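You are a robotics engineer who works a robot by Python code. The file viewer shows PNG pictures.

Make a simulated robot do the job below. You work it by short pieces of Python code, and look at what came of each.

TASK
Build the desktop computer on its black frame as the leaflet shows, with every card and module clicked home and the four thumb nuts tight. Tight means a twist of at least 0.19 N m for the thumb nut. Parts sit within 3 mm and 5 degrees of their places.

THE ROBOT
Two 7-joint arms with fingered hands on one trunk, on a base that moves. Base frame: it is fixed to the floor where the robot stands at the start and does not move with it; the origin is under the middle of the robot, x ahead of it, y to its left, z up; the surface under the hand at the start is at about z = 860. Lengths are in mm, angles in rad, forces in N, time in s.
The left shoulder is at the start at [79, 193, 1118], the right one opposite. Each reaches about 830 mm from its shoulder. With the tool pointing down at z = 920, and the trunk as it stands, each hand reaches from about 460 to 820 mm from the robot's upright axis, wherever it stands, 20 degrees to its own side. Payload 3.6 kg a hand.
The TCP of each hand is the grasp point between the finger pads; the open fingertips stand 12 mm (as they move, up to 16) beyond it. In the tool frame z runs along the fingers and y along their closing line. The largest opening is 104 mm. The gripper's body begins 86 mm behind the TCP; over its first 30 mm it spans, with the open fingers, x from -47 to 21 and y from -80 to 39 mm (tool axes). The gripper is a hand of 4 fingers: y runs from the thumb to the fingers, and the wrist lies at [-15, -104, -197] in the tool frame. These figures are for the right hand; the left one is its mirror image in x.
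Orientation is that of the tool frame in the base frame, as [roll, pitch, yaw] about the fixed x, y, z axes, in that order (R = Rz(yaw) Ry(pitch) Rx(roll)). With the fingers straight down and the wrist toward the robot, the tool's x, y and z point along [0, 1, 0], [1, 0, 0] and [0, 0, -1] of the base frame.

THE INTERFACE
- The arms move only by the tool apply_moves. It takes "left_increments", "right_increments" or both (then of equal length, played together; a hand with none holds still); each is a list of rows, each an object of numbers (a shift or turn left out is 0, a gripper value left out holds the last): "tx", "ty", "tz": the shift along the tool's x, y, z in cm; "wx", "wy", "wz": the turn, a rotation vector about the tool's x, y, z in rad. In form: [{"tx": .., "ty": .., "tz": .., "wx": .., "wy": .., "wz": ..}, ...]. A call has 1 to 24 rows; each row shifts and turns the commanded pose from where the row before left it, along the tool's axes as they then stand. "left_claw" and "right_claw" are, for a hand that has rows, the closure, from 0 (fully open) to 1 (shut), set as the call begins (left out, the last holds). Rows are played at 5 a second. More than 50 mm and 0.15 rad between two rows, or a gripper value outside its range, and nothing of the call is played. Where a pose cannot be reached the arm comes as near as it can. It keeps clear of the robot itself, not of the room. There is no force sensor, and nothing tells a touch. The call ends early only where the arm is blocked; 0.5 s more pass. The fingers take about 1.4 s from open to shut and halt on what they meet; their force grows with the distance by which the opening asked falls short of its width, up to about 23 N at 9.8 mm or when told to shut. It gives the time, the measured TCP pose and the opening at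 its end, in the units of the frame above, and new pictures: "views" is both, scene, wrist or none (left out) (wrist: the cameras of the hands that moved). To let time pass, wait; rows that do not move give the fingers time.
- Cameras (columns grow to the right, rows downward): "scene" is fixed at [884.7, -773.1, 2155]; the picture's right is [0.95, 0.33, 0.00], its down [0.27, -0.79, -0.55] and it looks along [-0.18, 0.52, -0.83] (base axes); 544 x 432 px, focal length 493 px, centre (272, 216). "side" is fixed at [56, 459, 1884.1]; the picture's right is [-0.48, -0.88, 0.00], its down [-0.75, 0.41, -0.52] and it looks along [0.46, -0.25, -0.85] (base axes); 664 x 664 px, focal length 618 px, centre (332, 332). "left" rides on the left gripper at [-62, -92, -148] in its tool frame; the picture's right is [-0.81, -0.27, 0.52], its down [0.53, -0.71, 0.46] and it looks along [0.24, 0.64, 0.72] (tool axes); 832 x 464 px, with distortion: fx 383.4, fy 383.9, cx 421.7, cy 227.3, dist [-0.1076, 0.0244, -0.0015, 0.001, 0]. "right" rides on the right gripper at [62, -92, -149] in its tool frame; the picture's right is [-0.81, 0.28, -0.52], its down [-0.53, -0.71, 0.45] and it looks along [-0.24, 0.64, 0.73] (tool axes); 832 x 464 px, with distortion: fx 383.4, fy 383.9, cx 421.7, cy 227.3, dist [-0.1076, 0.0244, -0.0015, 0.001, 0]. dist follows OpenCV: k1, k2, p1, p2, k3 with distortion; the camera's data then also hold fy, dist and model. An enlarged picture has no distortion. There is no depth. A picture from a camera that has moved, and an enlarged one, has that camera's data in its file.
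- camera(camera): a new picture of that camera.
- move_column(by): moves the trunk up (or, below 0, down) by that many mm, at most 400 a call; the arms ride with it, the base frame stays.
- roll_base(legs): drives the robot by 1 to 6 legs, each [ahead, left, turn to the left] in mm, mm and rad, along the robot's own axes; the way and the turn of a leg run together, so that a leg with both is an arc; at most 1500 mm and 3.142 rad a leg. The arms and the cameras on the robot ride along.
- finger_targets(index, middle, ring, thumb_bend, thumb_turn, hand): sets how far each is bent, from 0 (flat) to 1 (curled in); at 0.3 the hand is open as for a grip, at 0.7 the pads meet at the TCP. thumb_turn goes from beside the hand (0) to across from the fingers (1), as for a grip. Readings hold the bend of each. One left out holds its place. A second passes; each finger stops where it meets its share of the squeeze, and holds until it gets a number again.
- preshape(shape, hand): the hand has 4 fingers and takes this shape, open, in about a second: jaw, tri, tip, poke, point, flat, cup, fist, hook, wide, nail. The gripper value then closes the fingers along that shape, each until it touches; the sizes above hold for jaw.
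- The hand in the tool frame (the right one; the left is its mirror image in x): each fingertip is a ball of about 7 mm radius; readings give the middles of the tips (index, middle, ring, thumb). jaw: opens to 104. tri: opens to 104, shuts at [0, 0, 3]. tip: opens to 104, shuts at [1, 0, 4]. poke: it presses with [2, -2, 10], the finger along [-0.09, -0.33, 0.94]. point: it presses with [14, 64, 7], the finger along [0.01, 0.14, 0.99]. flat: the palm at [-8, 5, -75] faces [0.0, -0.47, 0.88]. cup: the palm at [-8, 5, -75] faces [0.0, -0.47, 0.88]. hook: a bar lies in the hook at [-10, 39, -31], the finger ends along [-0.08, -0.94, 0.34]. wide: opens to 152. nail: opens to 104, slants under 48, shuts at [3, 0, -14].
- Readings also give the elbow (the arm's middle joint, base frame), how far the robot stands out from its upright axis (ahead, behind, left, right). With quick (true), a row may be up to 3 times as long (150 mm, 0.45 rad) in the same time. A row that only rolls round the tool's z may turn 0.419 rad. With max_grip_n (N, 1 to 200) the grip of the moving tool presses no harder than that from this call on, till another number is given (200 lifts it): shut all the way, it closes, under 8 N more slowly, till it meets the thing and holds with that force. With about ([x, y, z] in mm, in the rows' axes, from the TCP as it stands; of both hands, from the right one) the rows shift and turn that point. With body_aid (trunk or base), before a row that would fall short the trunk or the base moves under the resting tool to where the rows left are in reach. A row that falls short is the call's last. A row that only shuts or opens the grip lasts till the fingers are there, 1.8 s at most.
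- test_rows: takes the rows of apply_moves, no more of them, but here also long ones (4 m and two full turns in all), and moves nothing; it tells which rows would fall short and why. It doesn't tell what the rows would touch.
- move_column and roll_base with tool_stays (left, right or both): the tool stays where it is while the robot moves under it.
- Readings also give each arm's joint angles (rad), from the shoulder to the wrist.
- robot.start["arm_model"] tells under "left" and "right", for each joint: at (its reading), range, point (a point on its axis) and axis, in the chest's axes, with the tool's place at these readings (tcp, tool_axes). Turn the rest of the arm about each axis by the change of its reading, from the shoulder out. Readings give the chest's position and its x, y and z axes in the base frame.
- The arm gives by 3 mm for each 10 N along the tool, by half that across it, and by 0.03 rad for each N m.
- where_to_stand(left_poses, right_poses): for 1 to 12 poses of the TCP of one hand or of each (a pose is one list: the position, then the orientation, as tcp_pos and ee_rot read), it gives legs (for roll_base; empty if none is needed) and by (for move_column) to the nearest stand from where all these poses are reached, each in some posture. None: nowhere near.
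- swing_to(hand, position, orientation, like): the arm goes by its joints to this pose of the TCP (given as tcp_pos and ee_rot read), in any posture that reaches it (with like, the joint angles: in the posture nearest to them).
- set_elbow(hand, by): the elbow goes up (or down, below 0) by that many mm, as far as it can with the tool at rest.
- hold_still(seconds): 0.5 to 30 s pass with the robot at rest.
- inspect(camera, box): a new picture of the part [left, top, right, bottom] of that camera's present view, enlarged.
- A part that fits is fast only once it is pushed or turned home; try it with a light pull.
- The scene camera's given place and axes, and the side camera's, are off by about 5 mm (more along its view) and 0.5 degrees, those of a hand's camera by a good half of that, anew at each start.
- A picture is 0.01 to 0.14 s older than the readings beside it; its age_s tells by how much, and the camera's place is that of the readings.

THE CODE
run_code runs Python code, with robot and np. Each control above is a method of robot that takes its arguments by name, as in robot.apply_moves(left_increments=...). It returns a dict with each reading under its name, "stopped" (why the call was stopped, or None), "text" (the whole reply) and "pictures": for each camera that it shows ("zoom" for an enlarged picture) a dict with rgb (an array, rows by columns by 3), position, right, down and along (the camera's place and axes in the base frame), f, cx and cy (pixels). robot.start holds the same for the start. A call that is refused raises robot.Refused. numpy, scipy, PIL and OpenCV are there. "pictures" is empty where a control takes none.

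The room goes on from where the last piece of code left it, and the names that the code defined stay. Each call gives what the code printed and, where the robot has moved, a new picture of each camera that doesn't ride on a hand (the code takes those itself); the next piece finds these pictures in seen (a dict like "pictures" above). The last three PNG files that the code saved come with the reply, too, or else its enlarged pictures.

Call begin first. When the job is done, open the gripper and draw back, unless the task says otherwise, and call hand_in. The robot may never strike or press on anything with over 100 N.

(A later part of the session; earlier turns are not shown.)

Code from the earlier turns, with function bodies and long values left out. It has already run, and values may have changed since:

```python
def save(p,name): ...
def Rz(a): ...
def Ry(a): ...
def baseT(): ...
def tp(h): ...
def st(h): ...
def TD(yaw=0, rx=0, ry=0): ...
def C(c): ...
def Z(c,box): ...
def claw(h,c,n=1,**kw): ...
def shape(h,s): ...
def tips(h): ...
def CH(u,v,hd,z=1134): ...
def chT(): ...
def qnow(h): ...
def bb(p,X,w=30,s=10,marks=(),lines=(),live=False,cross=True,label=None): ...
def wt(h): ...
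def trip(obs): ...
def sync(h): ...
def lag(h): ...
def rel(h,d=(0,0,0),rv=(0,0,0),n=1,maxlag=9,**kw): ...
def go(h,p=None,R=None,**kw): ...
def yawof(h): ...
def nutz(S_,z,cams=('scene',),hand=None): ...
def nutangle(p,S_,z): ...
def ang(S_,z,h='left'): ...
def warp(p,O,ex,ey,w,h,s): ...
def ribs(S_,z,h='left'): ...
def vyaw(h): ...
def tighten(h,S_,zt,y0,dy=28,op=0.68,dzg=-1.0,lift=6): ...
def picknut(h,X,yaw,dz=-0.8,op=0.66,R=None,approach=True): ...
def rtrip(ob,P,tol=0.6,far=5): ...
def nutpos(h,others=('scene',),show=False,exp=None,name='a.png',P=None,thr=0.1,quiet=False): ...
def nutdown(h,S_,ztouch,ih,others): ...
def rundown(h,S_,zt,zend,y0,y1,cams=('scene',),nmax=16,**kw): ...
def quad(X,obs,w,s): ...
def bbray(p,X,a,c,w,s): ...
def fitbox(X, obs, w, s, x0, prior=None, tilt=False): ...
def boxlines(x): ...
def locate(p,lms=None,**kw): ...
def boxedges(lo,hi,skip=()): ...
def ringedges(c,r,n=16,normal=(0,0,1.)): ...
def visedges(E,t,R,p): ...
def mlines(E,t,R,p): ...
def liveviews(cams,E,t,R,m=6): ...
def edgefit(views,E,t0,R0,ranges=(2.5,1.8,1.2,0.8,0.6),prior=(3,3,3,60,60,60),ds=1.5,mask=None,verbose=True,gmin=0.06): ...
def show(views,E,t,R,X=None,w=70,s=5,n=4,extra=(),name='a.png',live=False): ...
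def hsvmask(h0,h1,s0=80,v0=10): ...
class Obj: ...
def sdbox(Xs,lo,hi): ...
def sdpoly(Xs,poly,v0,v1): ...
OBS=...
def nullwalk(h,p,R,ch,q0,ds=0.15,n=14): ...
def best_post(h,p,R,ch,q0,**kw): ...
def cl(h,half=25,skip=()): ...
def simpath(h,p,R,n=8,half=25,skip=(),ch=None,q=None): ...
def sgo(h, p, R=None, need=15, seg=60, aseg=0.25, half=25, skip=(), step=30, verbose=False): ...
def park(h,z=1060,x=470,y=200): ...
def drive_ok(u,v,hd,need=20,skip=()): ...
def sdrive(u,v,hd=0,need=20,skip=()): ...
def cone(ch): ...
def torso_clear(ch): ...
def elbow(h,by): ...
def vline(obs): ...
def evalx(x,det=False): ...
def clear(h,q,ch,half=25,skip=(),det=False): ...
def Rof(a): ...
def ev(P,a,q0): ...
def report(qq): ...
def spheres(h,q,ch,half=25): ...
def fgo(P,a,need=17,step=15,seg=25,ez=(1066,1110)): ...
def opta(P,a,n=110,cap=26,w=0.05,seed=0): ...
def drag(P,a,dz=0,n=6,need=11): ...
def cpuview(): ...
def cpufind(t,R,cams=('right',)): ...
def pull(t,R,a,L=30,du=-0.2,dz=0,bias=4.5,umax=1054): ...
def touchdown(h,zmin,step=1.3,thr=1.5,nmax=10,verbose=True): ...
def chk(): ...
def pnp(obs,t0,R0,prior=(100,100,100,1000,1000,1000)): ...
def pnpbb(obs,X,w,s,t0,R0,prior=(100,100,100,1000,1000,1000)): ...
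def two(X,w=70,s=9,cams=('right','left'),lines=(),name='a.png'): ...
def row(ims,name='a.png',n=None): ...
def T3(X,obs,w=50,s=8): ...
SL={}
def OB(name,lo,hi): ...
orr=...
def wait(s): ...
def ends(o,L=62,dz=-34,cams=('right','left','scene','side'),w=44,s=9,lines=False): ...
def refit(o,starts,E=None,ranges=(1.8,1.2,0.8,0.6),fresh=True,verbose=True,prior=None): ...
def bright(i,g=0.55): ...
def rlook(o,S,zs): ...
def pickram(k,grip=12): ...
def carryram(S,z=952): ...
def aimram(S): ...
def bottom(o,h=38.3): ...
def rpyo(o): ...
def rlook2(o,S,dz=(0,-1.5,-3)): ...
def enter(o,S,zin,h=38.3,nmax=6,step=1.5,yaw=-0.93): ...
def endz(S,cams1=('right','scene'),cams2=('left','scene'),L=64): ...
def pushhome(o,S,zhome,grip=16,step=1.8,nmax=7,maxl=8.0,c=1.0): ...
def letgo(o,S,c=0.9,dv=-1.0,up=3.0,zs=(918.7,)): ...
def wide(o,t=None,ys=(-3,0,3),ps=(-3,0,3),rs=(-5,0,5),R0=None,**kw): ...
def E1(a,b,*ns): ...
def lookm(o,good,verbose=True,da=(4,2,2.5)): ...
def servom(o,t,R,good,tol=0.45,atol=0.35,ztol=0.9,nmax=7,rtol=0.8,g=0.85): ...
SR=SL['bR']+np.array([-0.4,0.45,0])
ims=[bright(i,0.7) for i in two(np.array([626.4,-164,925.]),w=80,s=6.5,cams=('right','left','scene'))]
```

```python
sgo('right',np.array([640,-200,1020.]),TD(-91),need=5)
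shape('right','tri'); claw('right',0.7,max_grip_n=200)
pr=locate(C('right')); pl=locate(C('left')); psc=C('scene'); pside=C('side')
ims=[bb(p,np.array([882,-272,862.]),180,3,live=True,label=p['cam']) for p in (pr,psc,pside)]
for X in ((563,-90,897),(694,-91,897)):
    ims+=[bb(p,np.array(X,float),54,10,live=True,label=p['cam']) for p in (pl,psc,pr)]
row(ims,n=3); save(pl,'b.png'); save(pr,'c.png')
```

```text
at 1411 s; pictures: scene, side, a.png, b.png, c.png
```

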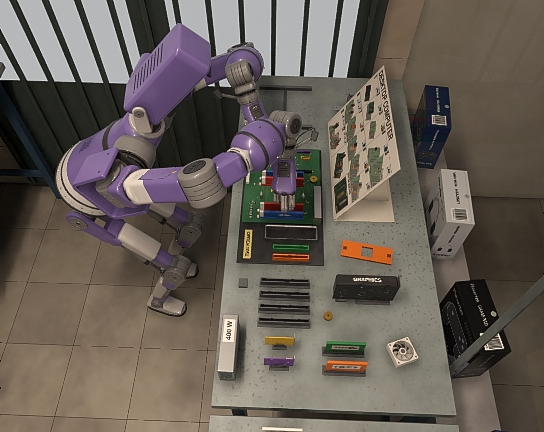

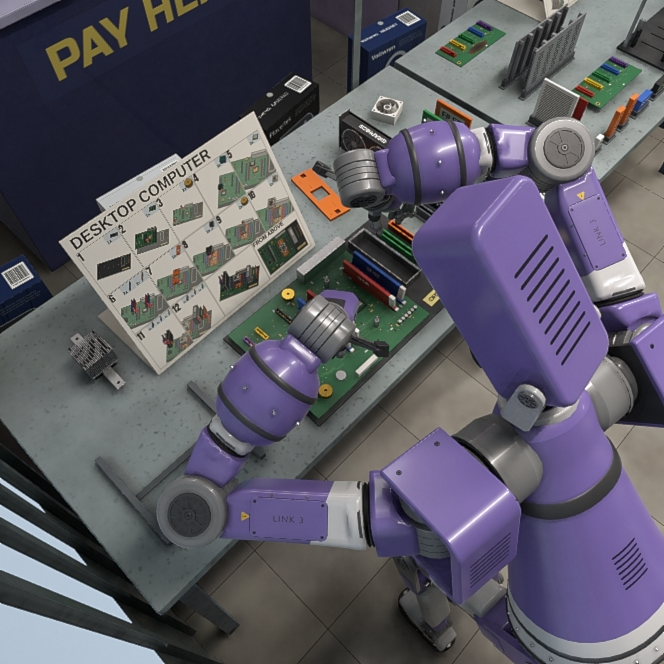

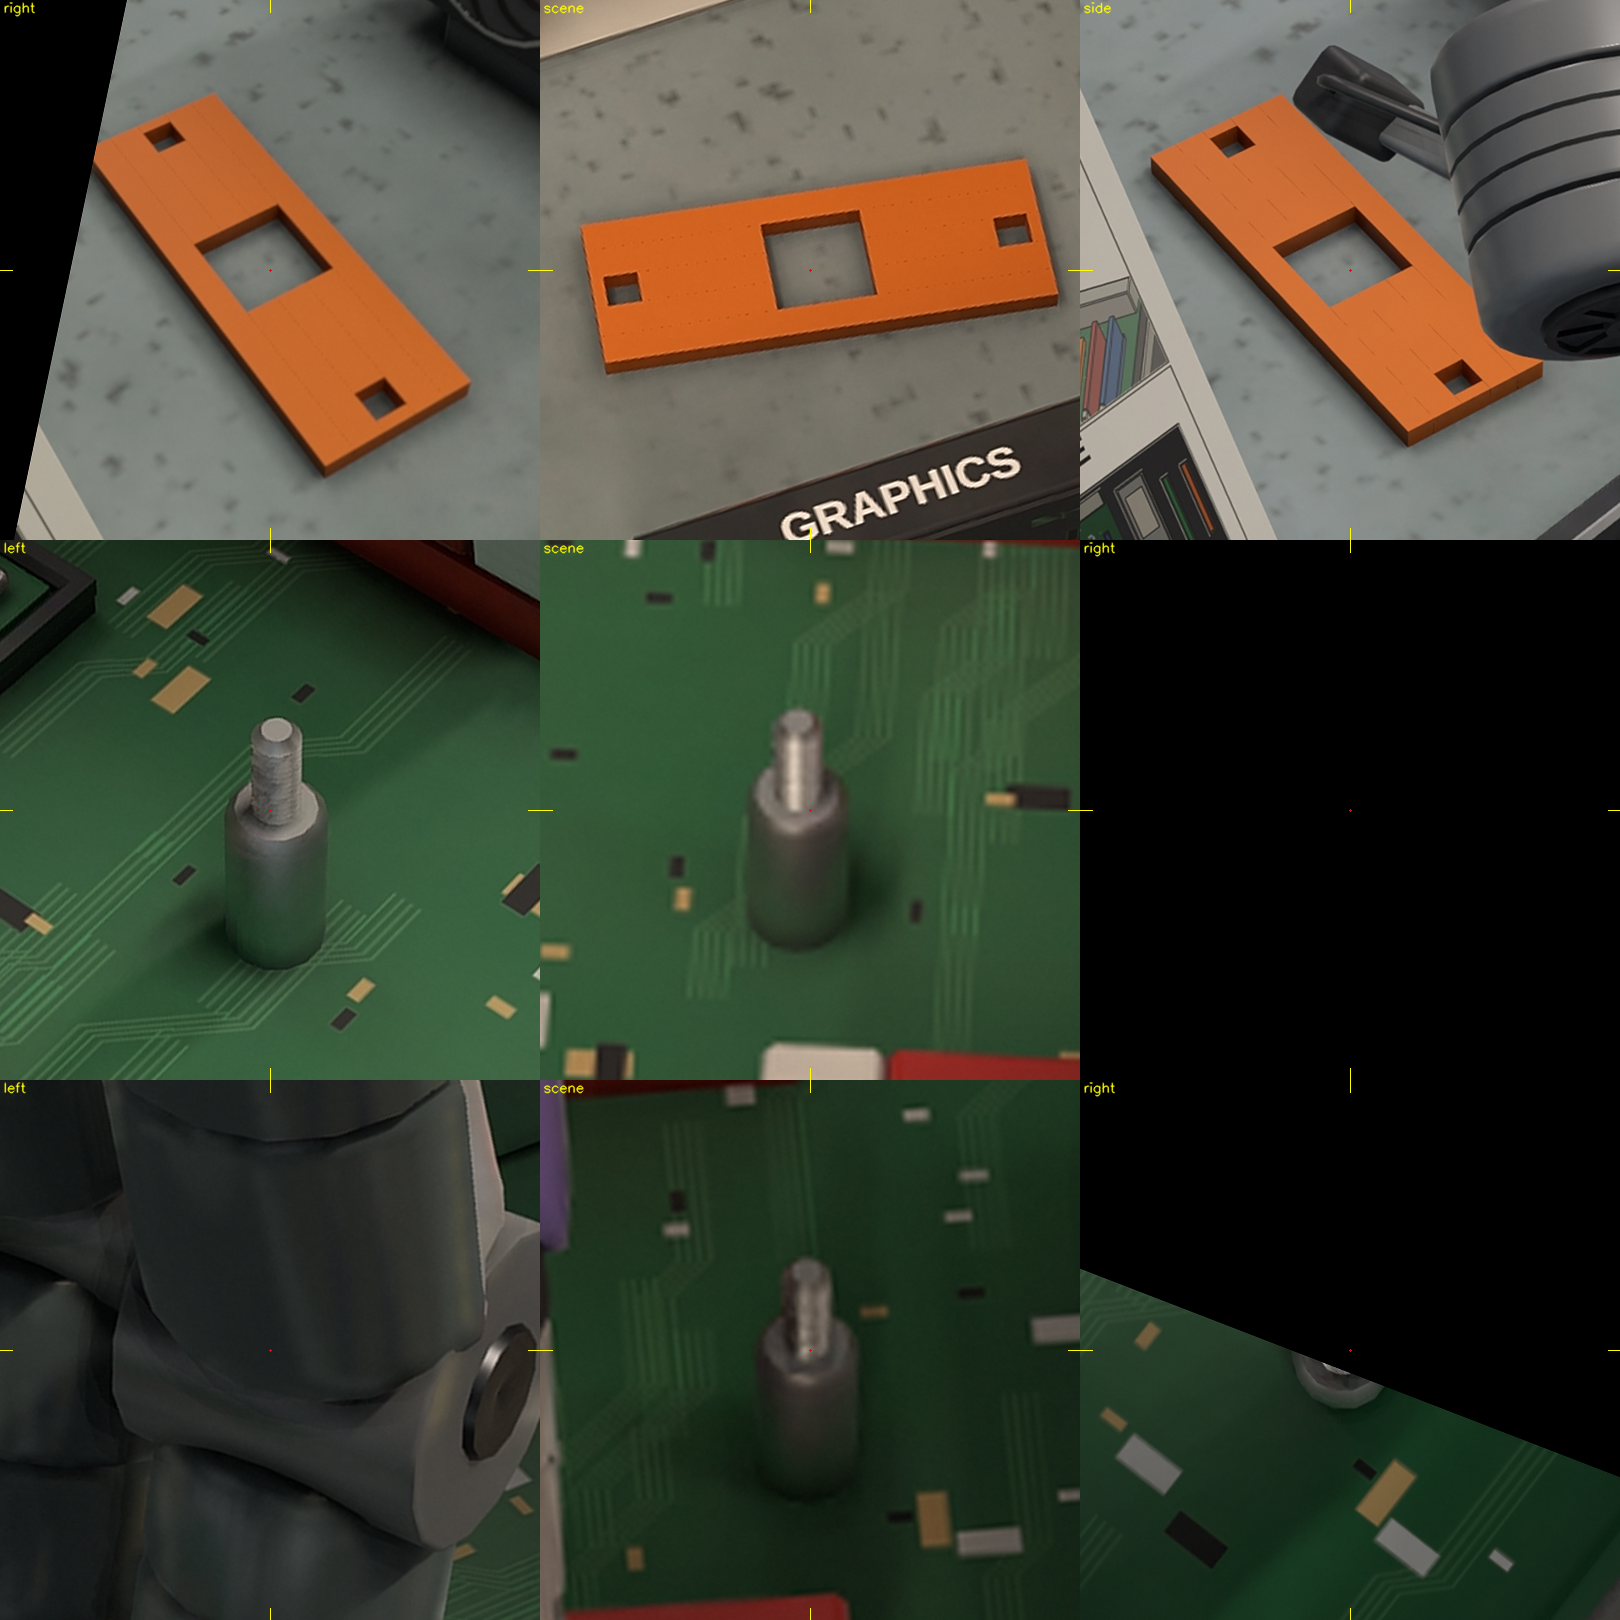

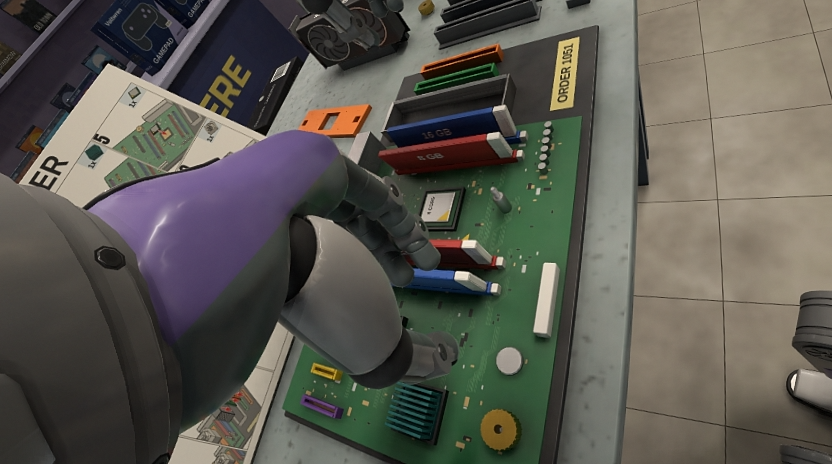

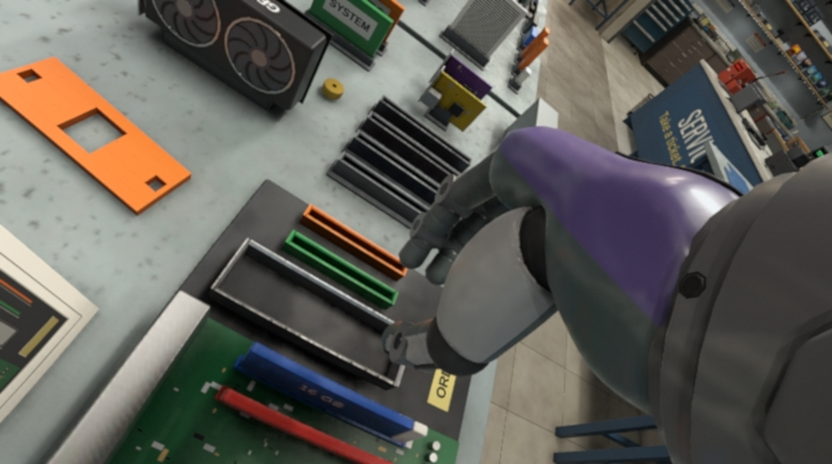

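```python
Xp=np.array([882,-272,862.])
pts={'FR':[(pr,(216,93)),(psc,(518,293)),(pside,(203,96))],'FL':[(psc,(487,159)),(pside,(71,158))],'NL':[(pr,(326,467)),(psc,(42,226)),(pside,(329,432))],'NR':[(pr,(470,378)),(psc,(65,362)),(pside,(463,363))],
'wFR':[(pr,(278,205)),(psc,(337,293)),(pside,(275,207))],'wFL':[(pr,(195,245)),(psc,(320,210)),(pside,(193,249))],'wNL':[(pr,(248,311)),(psc,(221,225)),(pside,(251,307))],'wNR':[(pr,(332,267)),(psc,(238,309)),(pside,(332,265))],
'hNL':[(pr,(376,418)),(psc,(63,277))],'hFR':[(pr,(385,378)),(psc,(102,302))]}
Q={k:T3(Xp,v,180,3) for k,v in pts.items()}
for k in Q: print(k,Q[k])
Xs=np.array([563,-90,897.])
print('tip',T3(Xs,[(pl,(276,189)),(psc,(257,181))],54,10),'shoulder',T3(Xs,[(pl,(276,269)),(psc,(257,257))],54,10))
z=Z('side',[120,160,320,380]); save(z,'a.png')
z=Z('side',[165,215,245,300]); save(z,'b.png')
```

```text
FR (array([ 954.33 , -312.097,  866.663]), [0.49, 0.44, 0.61])
FL (array([ 964.866, -259.085,  865.914]), [0.23, 0.23])
NL (array([ 815.528, -231.525,  866.062]), [0.23, 0.31, 0.13])
NR (array([ 805.784, -284.165,  866.618]), [0.98, 0.2, 0.85])
wFR (array([ 898.384, -290.925,  866.655]), [0.23, 0.28, 0.1])
wFL (array([ 904.716, -258.444,  866.055]), [0.4, 0.4, 0.39])
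wNL (array([ 871.717, -252.601,  866.788]), [0.19, 0.13, 0.26])
wNR (array([ 865.933, -285.025,  866.725]), [0.23, 0.13, 0.11])
hNL (array([ 815.921, -253.376,  867.395]), [0.3, 0.3])
hFR (array([ 824.699, -266.38 ,  866.071]), [0.04, 0.04])
tip (array([561.708, -89.342, 911.044]), [0.03, 0.03]) shoulder (array([561.759, -89.519, 898.525]), [0.09, 0.09])
at 1411 s; pictures: a.png, b.png
```

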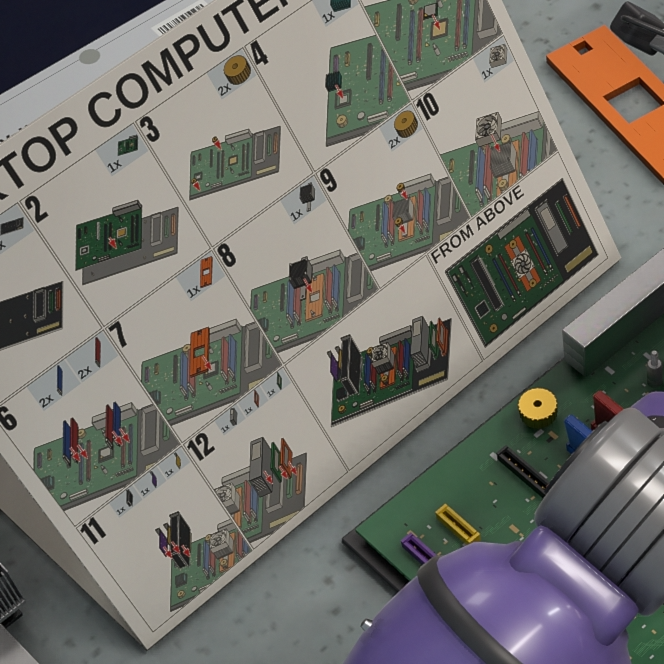

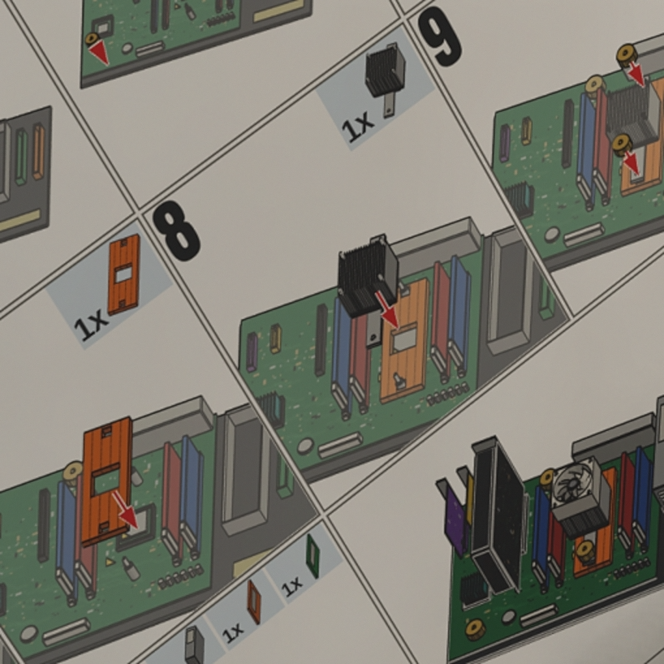

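```python
PL=np.array([885.1,-271.7,866.3]); RPL=Rz(np.radians(-10.55))
def rectE(a,b,c=(0,0),z=0,inner=False,zb=None):
    E=[]; s=-1 if inner else 1
    for sx,sy in ((1,0),(-1,0),(0,1),(0,-1)):
        n=np.array([sx,sy,0.])*s
        if sx: p,q=(c[0]+sx*a,c[1]-b,z),(c[0]+sx*a,c[1]+b,z)
        else: p,q=(c[0]-a,c[1]+sy*b,z),(c[0]+a,c[1]+sy*b,z)
        E.append(E1(p,q,(0,0,1),n))
    return E
EPL=boxedges((-75.8,-26.9,-7),(75.8,26.9,0))+rectE(16.5,16.5,inner=True)+rectE(5.6,5.6,(66,0),inner=True)+rectE(5.6,5.6,(-66,0),inner=True)
V=liveviews(['right','scene','side','left'],EPL,PL,RPL)
o=edgefit(V,EPL,PL,RPL,ranges=(1.5,1,0.7,0.5),prior=(3,3,3,0.1,0.1,5)); PL,RPL=o[0],o[1]
show(V[:3],EPL,PL,RPL,w=170,s=3.3,n=3)
G=PL+RPL@np.array([46,0,0]); G[2]=871
print(G, best_post('right',G,TD(-10.5),chT(),qnow('right')))
for P,y in (((800,-280,1000),-50),((930,-280,980),-10.5),((930,-280,900),-10.5)):
    print(P,best_post('right',np.array(P,float),TD(y),chT(),qnow('right')))
print(best_post('right',np.array([673.7,-91.2,930]),TD(-1),chT(),qnow('right')))
```

```text
fit [ 885.07 -271.76  866.4 ] rpy [-0.   -0.   -0.39] [98, 72, 126, 113] inl 315
[ 931.065 -272.07   871.   ] (-999, None)
(800, -280, 1000) (83.24375437983637, array([ 2.434,  0.313, -1.721,  1.009,  1.195, -1.53 ,  1.368]))
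(930, -280, 980) (-999, None)
(930, -280, 900) (-999, None)
(18.000652998380247, array([ 2.34 ,  0.455, -1.651,  1.866,  1.105, -1.337,  1.332]))
at 1411 s; pictures: a.png
```

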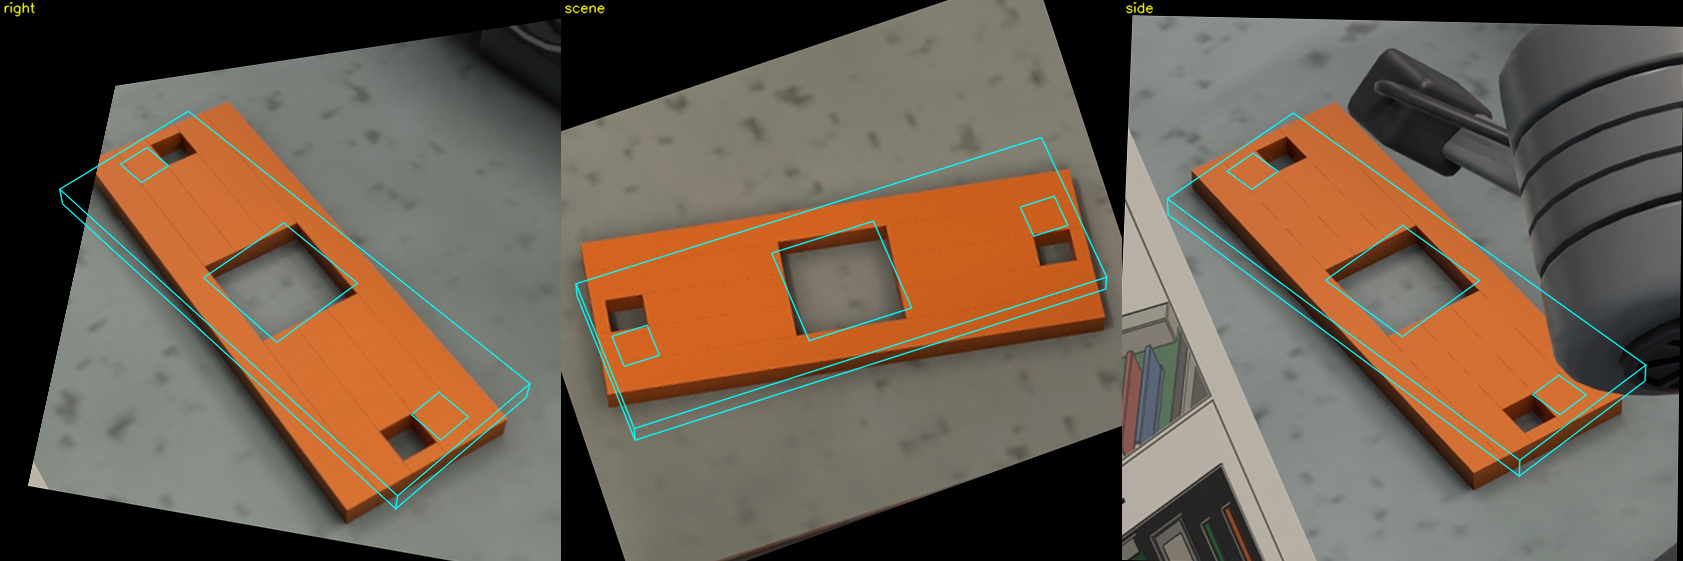

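```python
PL=np.array([885.1,-271.7,866.3]); RPL=Rz(-10.55)
V=liveviews(['right','scene','side','left'],EPL,PL,RPL)
o=edgefit(V,EPL,PL,RPL,ranges=(1.5,1,0.7,0.5),prior=(3,3,3,0.1,0.1,5)); PL,RPL=o[0],o[1]
show(V[:3],EPL,PL,RPL,w=170,s=3.3,n=3)
G=PL+RPL@np.array([46,0,0]); G[2]=871; print(G, baseT(), chT()[0] if isinstance(chT(),tuple) else chT())
for (u,v,hd) in ((180,0,-10),(200,-30,-10),(220,-30,-5),(200,-60,0),(230,-60,0)):
    ch=CH(u,v,hd,1100)
    r=[best_post('right',P,TD(y),ch,qnow('right')) for P,y in ((G,-10.5),(G+[0,0,110],-10.5),(np.array([673.7,-91.2,896]),-1))]
    print(u,v,hd,[(round(a),None if q is None else np.round(q,2)) for a,q in r], torso_clear(ch))
```

```text
fit [ 885.27 -271.76  866.23] rpy [ -0.    -0.   -10.55] [542, 485, 468, 372] inl 1576
[ 930.488 -280.178  871.   ] (array([128.459,  -0.416]), np.float64(-10.207773986220804)) [ 196.955  -12.894 1095.4  ]
Traceback (most recent call last):
  File "code187", line 9, in <module>
    print(u,v,hd,[(round(a),None if q is None else np.round(q,2)) for a,q in r], torso_clear(ch))
                                                                                 ~~~~~~~~~~~^^^^
  File "code91", line 4, in torso_clear
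    return min(OBS[k](P).min() for k in ('table','parts','board')).round(0)
           ~~~^^^^^^^^^^^^^^^^^^^^^^^^^^^^^^^^^^^^^^^^^^^^^^^^^^^^
  File "code91", line 4, in <genexpr>
    return min(OBS[k](P).min() for k in ('table','parts','board')).round(0)
               ~~~^^^
KeyError: 'parts'
at 1411 s; pictures: a.png
```

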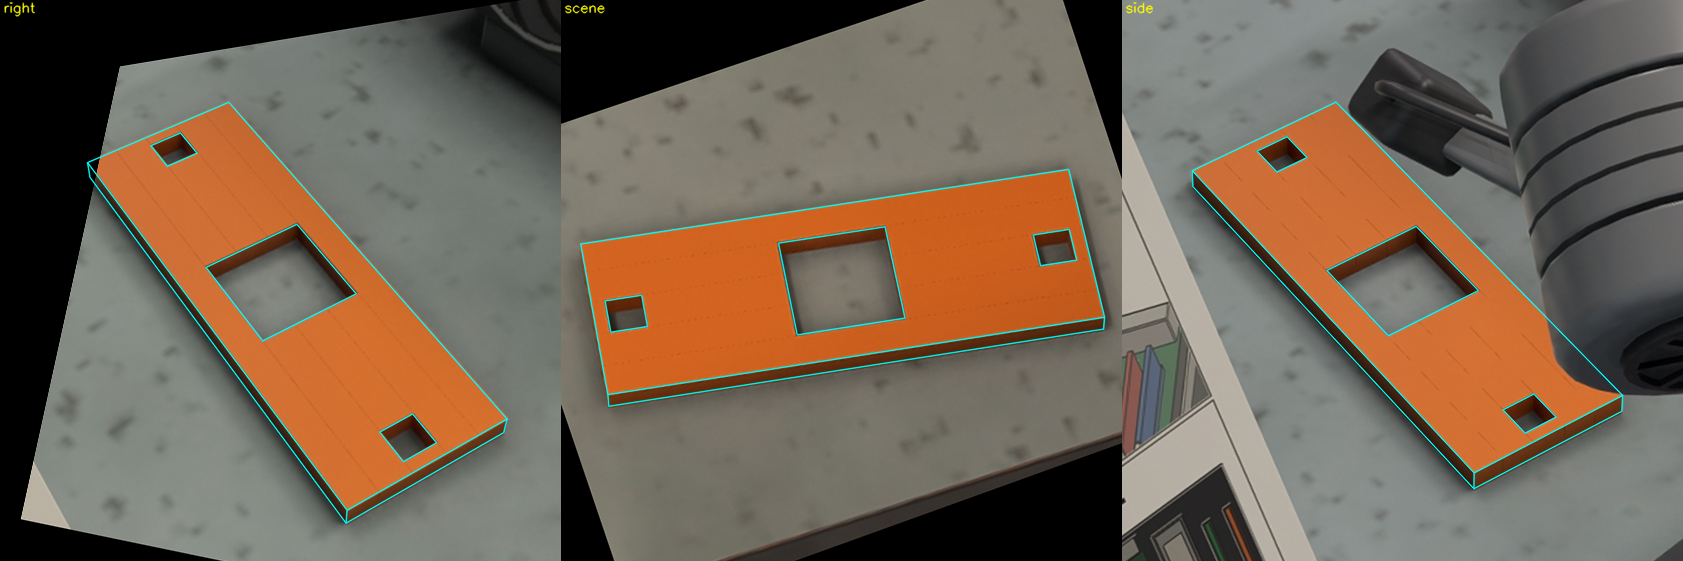

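```python
OB('parts',(466,-648,859),(518,-484,945)); del OBS['psu']
OB('ram',(565,-512,859),(712,-368,885))
for (u,v,hd) in ((180,0,-10),(200,-30,-10),(220,-30,-5),(200,-60,0),(230,-60,0),(210,0,-10)):
    ch=CH(u,v,hd,1100)
    r=[best_post('right',P,TD(y),ch,qnow('right')) for P,y in ((G,-10.5),(G+[0,0,110],-10.5),(np.array([673.7,-91.2,896]),-1))]
    print(u,v,hd,[(round(a),None if q is None else np.round(q,2)) for a,q in r], torso_clear(ch))
print(cl('left'),cl('right'))
```

```text
180 0 -10 [(20, array([ 2.26,  0.12, -2.26,  0.47,  2.01, -0.77,  0.37])), (67, array([ 2.35,  0.02, -2.19,  0.19,  2.11, -1.02,  0.17])), (-16, array([ 2.84,  0.27, -2.31,  2.09,  1.16, -0.84,  1.83]))] 227.0
200 -30 -10 [(20, array([ 2.42,  0.14, -2.48,  0.81,  2.02, -0.64,  0.64])), (67, array([ 2.54,  0.16, -2.31,  0.74,  2.03, -0.87,  0.52])), (-16, array([ 2.87,  0.18, -2.28,  2.13,  1.18, -0.87,  1.94]))] 208.0
220 -30 -5 [(20, array([ 2.34,  0.5 , -2.03,  1.14,  1.37, -0.85,  0.91])), (67, array([ 2.7 ,  0.36, -2.43,  1.09,  1.93, -0.79,  0.71])), (-16, array([ 2.83,  0.34, -2.23,  2.28,  1.12, -1.03,  1.99]))] 190.0
200 -60 0 [(20, array([ 2.39,  0.51, -2.14,  1.13,  1.43, -0.82,  0.96])), (67, array([ 2.7 ,  0.39, -2.45,  1.07,  1.91, -0.81,  0.75])), (-16, array([ 1.76,  0.49, -1.16,  2.23,  0.73, -1.92,  1.4 ]))] 209.0
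230 -60 0 [(20, array([ 1.66,  0.51, -0.75,  1.33,  0.58, -1.44,  0.64])), (67, array([ 2.78,  0.47, -2.45,  1.28,  1.78, -0.81,  0.9 ])), (-16, array([ 2.85,  0.33, -2.24,  2.33,  1.14, -1.08,  2.1 ]))] 181.0
210 0 -10 [(20, array([ 2.42,  0.25, -2.4 ,  0.89,  1.9 , -0.64,  0.65])), (67, array([ 2.59,  0.22, -2.41,  0.82,  2.11, -0.82,  0.48])), (-16, array([ 2.87,  0.29, -2.3 ,  2.21,  1.12, -0.89,  1.92]))] 199.0
(80, 'ramL', 27) (105, 'ramR', 28)
at 1411 s; pictures: none, as the robot has not moved
```

```python
sgo('left',np.array([500,130,1030.]),TD(-50))
sgo('right',np.array([700,-260,1020.]),TD(-12))
sdrive(200,-20,-9); print(baseT())
claw('right',0.32,n=4); print(tips('right'))
sgo('right',G+[0,0,110],TD(-10.55)); st('right'); print(cl('right'),cl('left'))
sgo('right',G+[0,0,35],TD(-10.55)); st('right'); print(cl('right'), wt('right'))
save(C('right'),'a.png')
```

```text
base (array([204.802, -21.752]), np.float64(-8.431604821315252)) None
(array([204.802, -21.752]), np.float64(-8.431604821315252))
[[  9.5  42.1   4.1]
 [ -8.9  41.9   4.2]
 [-24.1  -6.9 -56.1]
 [  0.3 -42.9   2.8]]
right uvz [ 928.9 -279.2  980.7] rpy [ -0.   -0.  -10.3] w 69.4 q [ 2.37  0.31 -1.72  0.78  1.45 -1.09  0.56] elb [ 543. -337. 1149.]
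(67, 'panel', 24) (42, 'fence', 5)
right uvz [ 929.3 -279.9  907.2] rpy [  0.1  -0.1 -10.8] w 69.4 q [ 2.29  0.34 -1.8   0.87  1.4  -0.97  0.68] elb [ 545. -348. 1117.]
(37, 'panel', 24) [[ 972.4 -278.4  903.2]
 [ 968.8 -296.4  903.1]
 [ 917.4 -303.3  962.5]
 [ 887.2 -271.6  904.3]]
at 1426 s; pictures: scene, side, a.png
```

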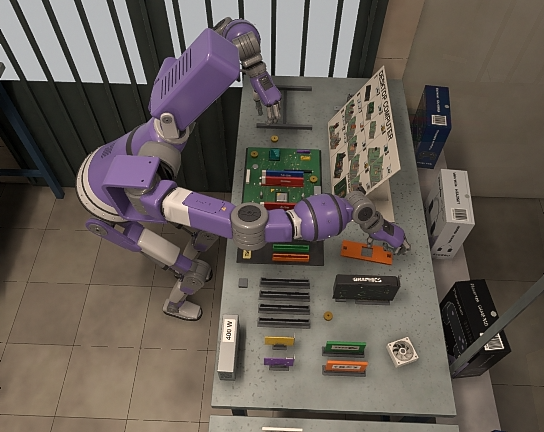

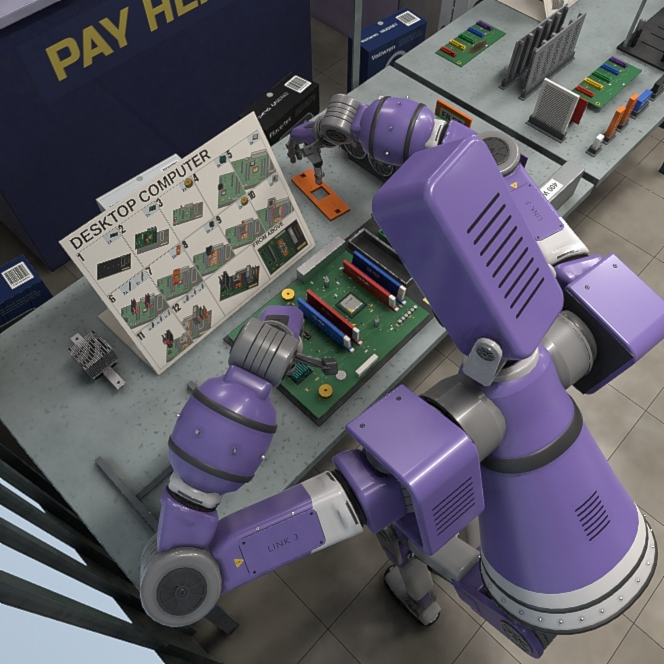

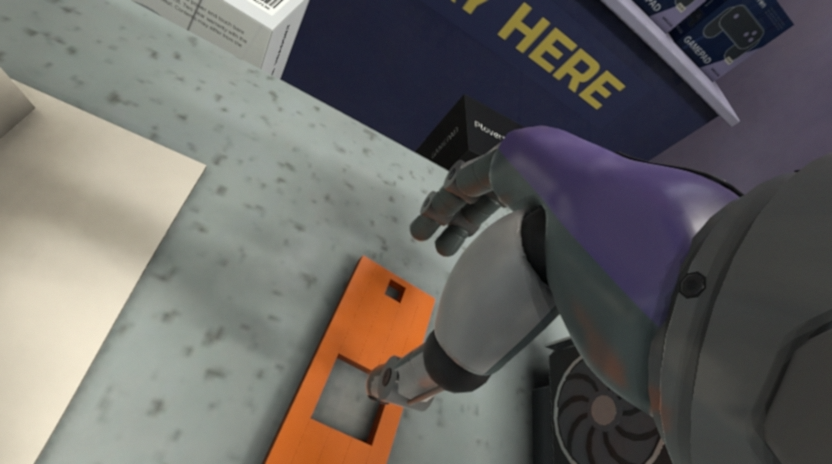

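```python
V=liveviews(['right','scene','side'],EPL,PL,RPL)
o=edgefit(V,EPL,PL,RPL,ranges=(1.5,1,0.7,0.5),prior=(3,3,3,0.1,0.1,5))
assert np.linalg.norm(o[0]-PL)<2.5
go('right',G+[0,0,12],TD(-10.55),step=10,fix=1); st('right')
go('right',G+[0,0,3],TD(-10.55),step=5); st('right')
touchdown('right',868.5)
st('right'); print(wt('right'))
row(two(G+[0,0,10],w=150,s=3.8,cams=('right','scene','side')))
```

```text
fit [ 885.24 -271.76  866.07] rpy [ -0.    -0.   -10.53] [89, 461, 525] inl 846
right uvz [ 927.9 -280.4  884.8] rpy [ -0.1   0.2 -10.7] w 69.4 q [ 2.25  0.34 -1.8   0.87  1.37 -0.95  0.68] elb [ 545. -348. 1105.]
right uvz [ 933.3 -278.9  874. ] rpy [  0.1   0.1 -10.4] w 69.4 q [ 2.22  0.32 -1.79  0.83  1.37 -0.92  0.67] elb [ 547. -344. 1097.]
872.6 -0.1 [4.1 2.8] | 871.0 -0.4 [4.1 2.8] | 870.9 0.8 [4.1 2.8] | 871.9 3.1 [4.1 2.8] | 
right uvz [ 932.2 -278.5  871.9] rpy [ -0.1  -0.3 -10.5] w 69.7 q [ 2.21  0.32 -1.81  0.84  1.36 -0.9   0.69] elb [ 546. -342. 1099.]
[[ 975.3 -276.8  868. ]
 [ 971.9 -295.8  868.3]
 [ 920.3 -301.9  927.2]
 [ 890.  -270.4  868.9]]
at 1430 s; pictures: scene, side, a.png
```

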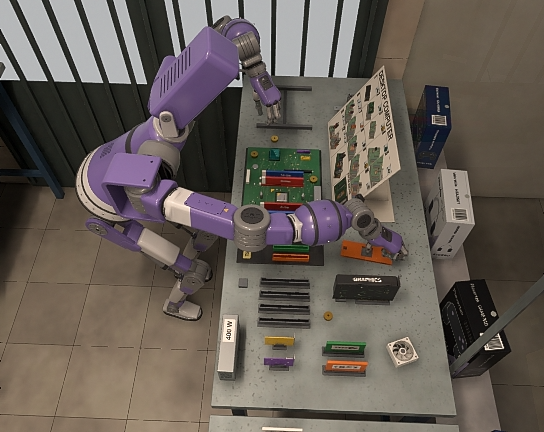

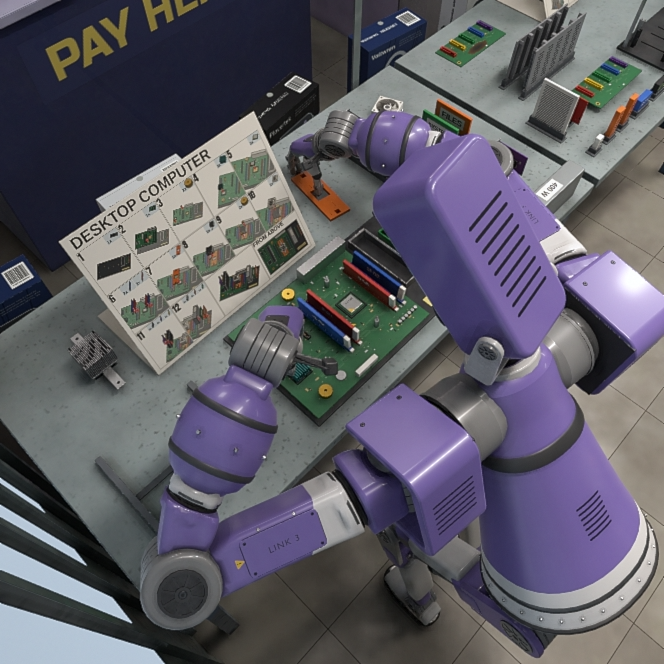

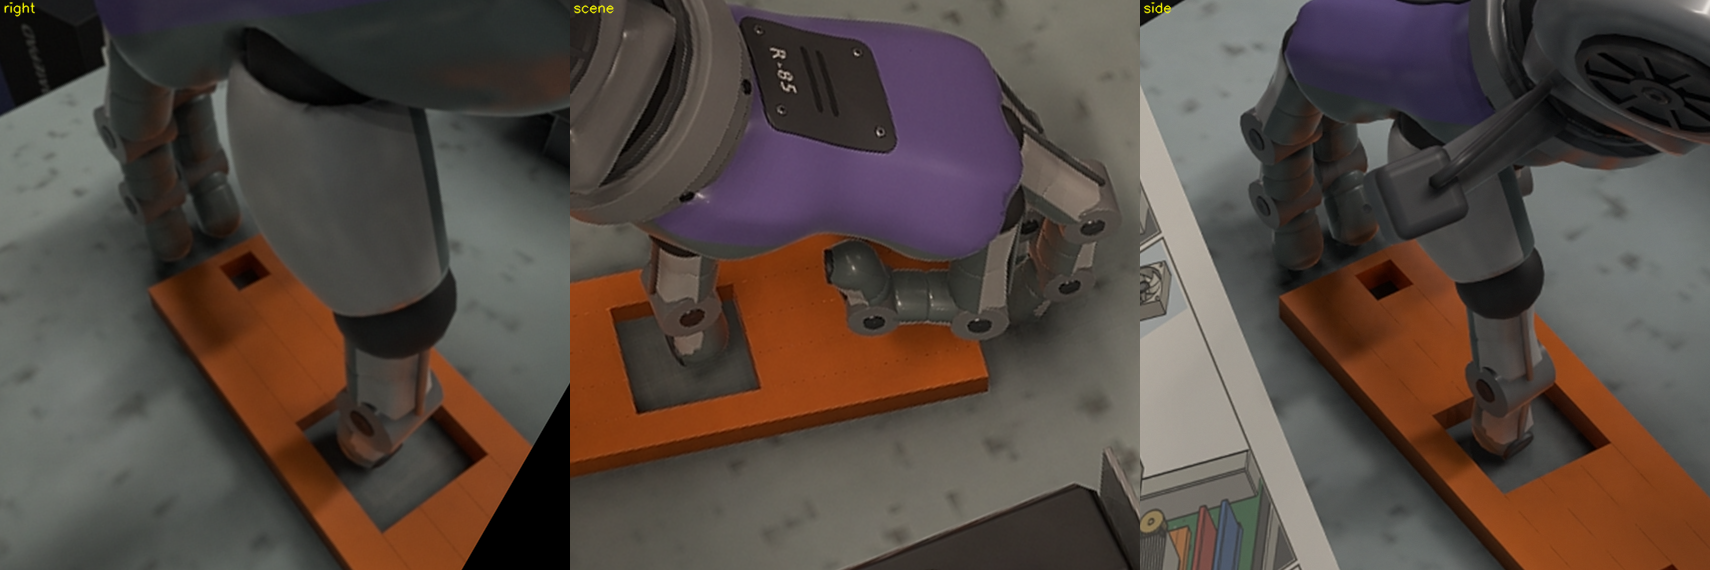

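```python
rel('right',(-1.5,-1.0,1.6),rv=RPL@np.radians([0,-1.0,0]),n=2); print(lag('right'), wt('right')[[0,1,3]])
claw('right',1.0,n=6,max_grip_n=12); wait(1.0); print(tips('right')[[0,1,3]], lag('right'))
i1=two(G+[-30,5,5],w=190,s=3,cams=('right','scene','side'))
rel('right',(0,0,8),n=3); print(tips('right')[[0,1,3]], lag('right'))
i2=two(G+[-30,5,5],w=190,s=3,cams=('right','scene','side')); row(i1+i2,n=3)
```

```text
[-2.487  0.721  2.195] [[ 972.5 -277.6  869.3]
 [ 970.  -295.2  869.2]
 [ 888.1 -272.7  868.9]]
[[  7.6  31.    3.6]
 [ -9.6  31.4   3.1]
 [  0.4 -38.    2.8]] [-2.133 -0.13   1.195]
[[  7.6  31.    3.6]
 [ -9.6  31.4   3.1]
 [  0.4 -38.    2.8]] [-1.398  0.158 -1.605]
at 1435 s; pictures: scene, side, a.png
```

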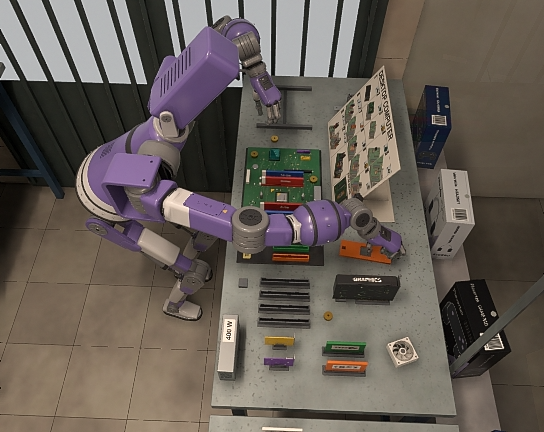

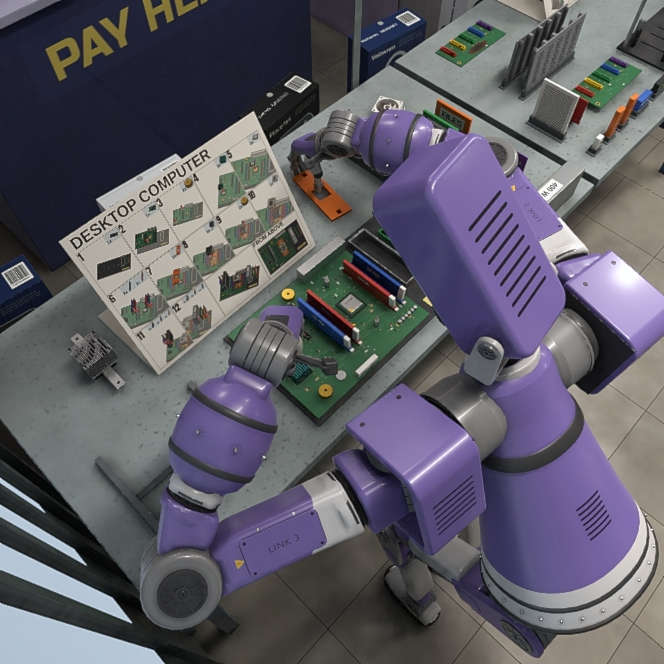

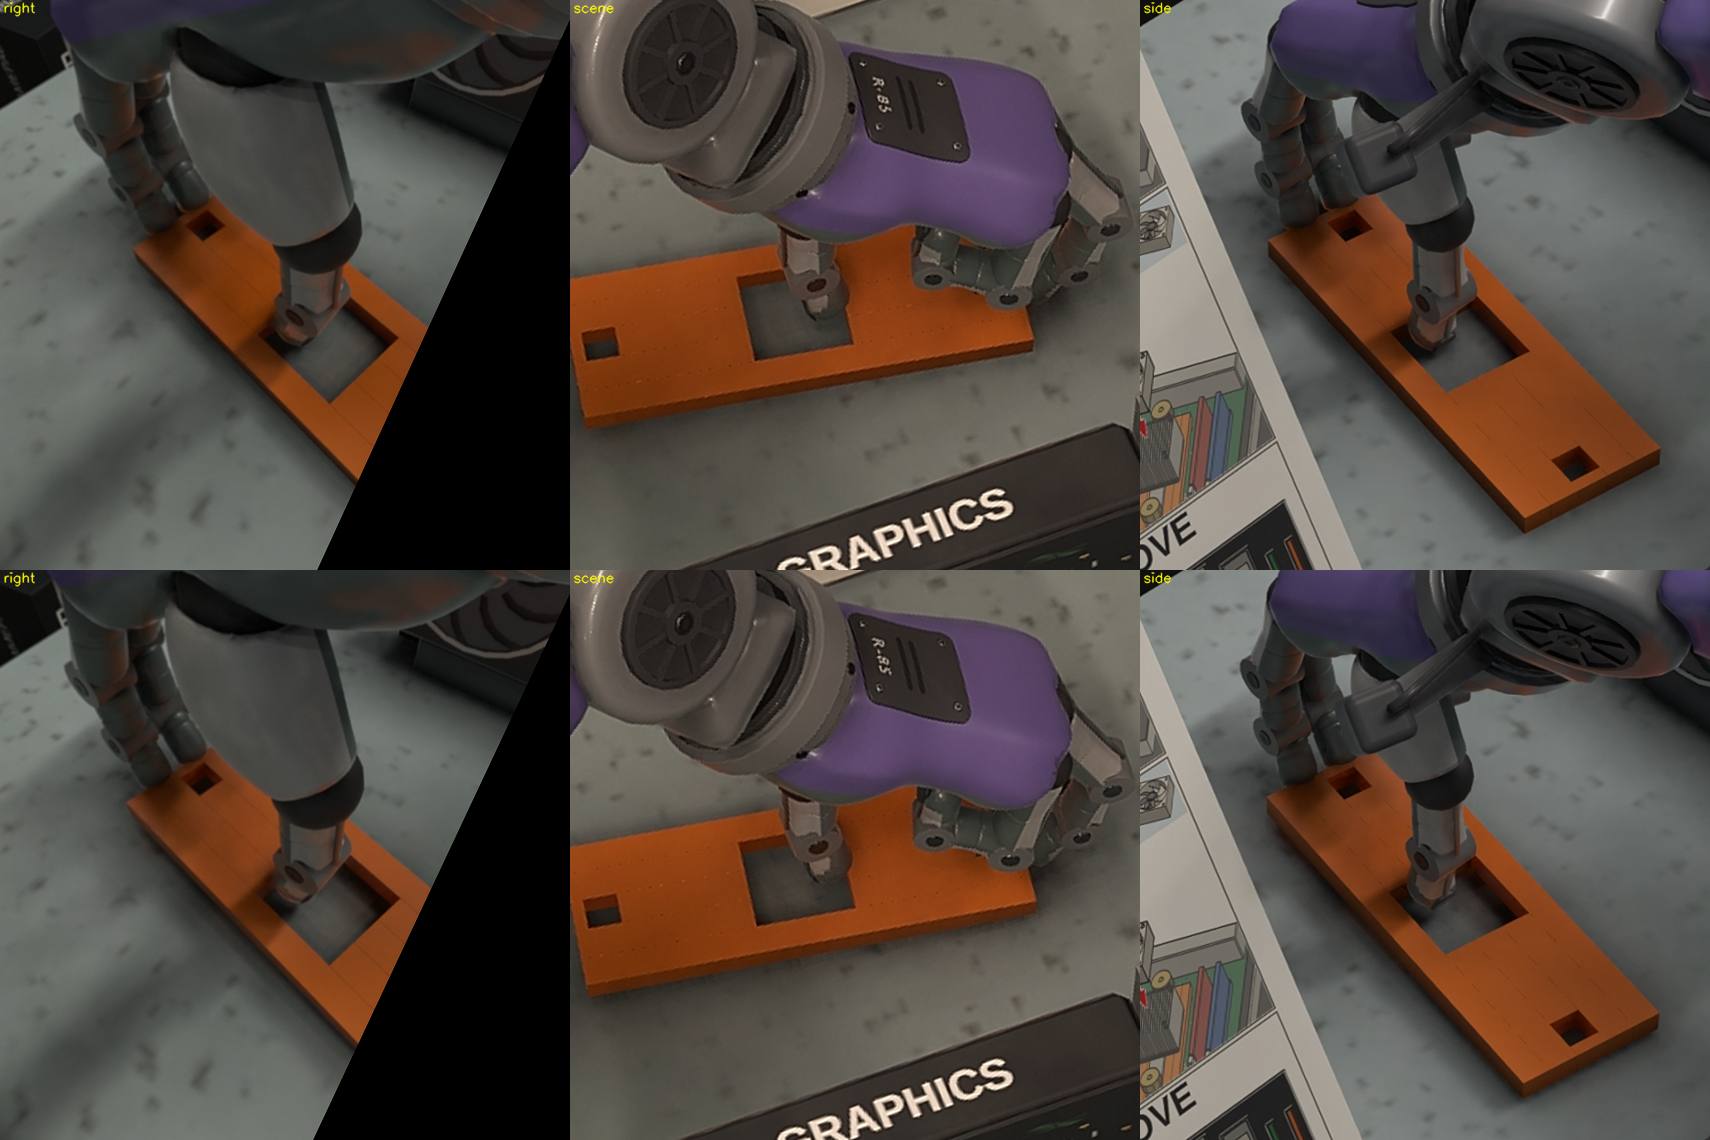

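```python
op=Obj('right',EPL,PL+[-3,0,4],RPL@Ry(-2),['right','scene','side'],prior=(3,3,3,30,30,30),ranges=(4,3,2,1.2,0.8,0.6))
op.grab(); op.look(); op.ranges=(3,2,1.2,0.8,0.6)
for i in range(3):
    op.move(np.array([0,0,4.]),n=2); op.look()
wait(3); op.look(); print(tips('right')[[0,1,3]])
op.show(dz=0,w=190,sc=3,n=3)
```

```text
obj [ 880.96 -271.74  869.73] rpy [ -0.11  -1.43 -10.53] inl 797 slip [-1.3  0.  -0.5] lag [-1.4  0.2 -1.6]
obj [ 880.32 -271.74  873.94] rpy [ -0.18  -1.5  -10.64] inl 793 slip [ 0.6 -0.1 -0.7] lag [-2.6  0.2 -0.7]
obj [ 879.78 -271.3   878.61] rpy [ -0.09  -1.58 -10.53] inl 765 slip [-0.3 -0.6  1.2] lag [-2.8  1.3 -1.2]
obj [ 879.96 -272.89  881.69] rpy [  1.33  -1.19 -10.52] inl 774 slip [ 1.  -0.8 -0.9] lag [-3.6  0.5 -1.2]
obj [ 879.98 -272.79  882.55] rpy [  1.37  -1.06 -10.47] inl 682 slip [-0.9  0.6  1.5] lag [-2.8 -0.  -1.8]
[[  9.5  31.    4. ]
 [ -8.4  30.6   3.5]
 [  0.4 -38.    2.8]]
at 1440 s; pictures: scene, side, a.png
```

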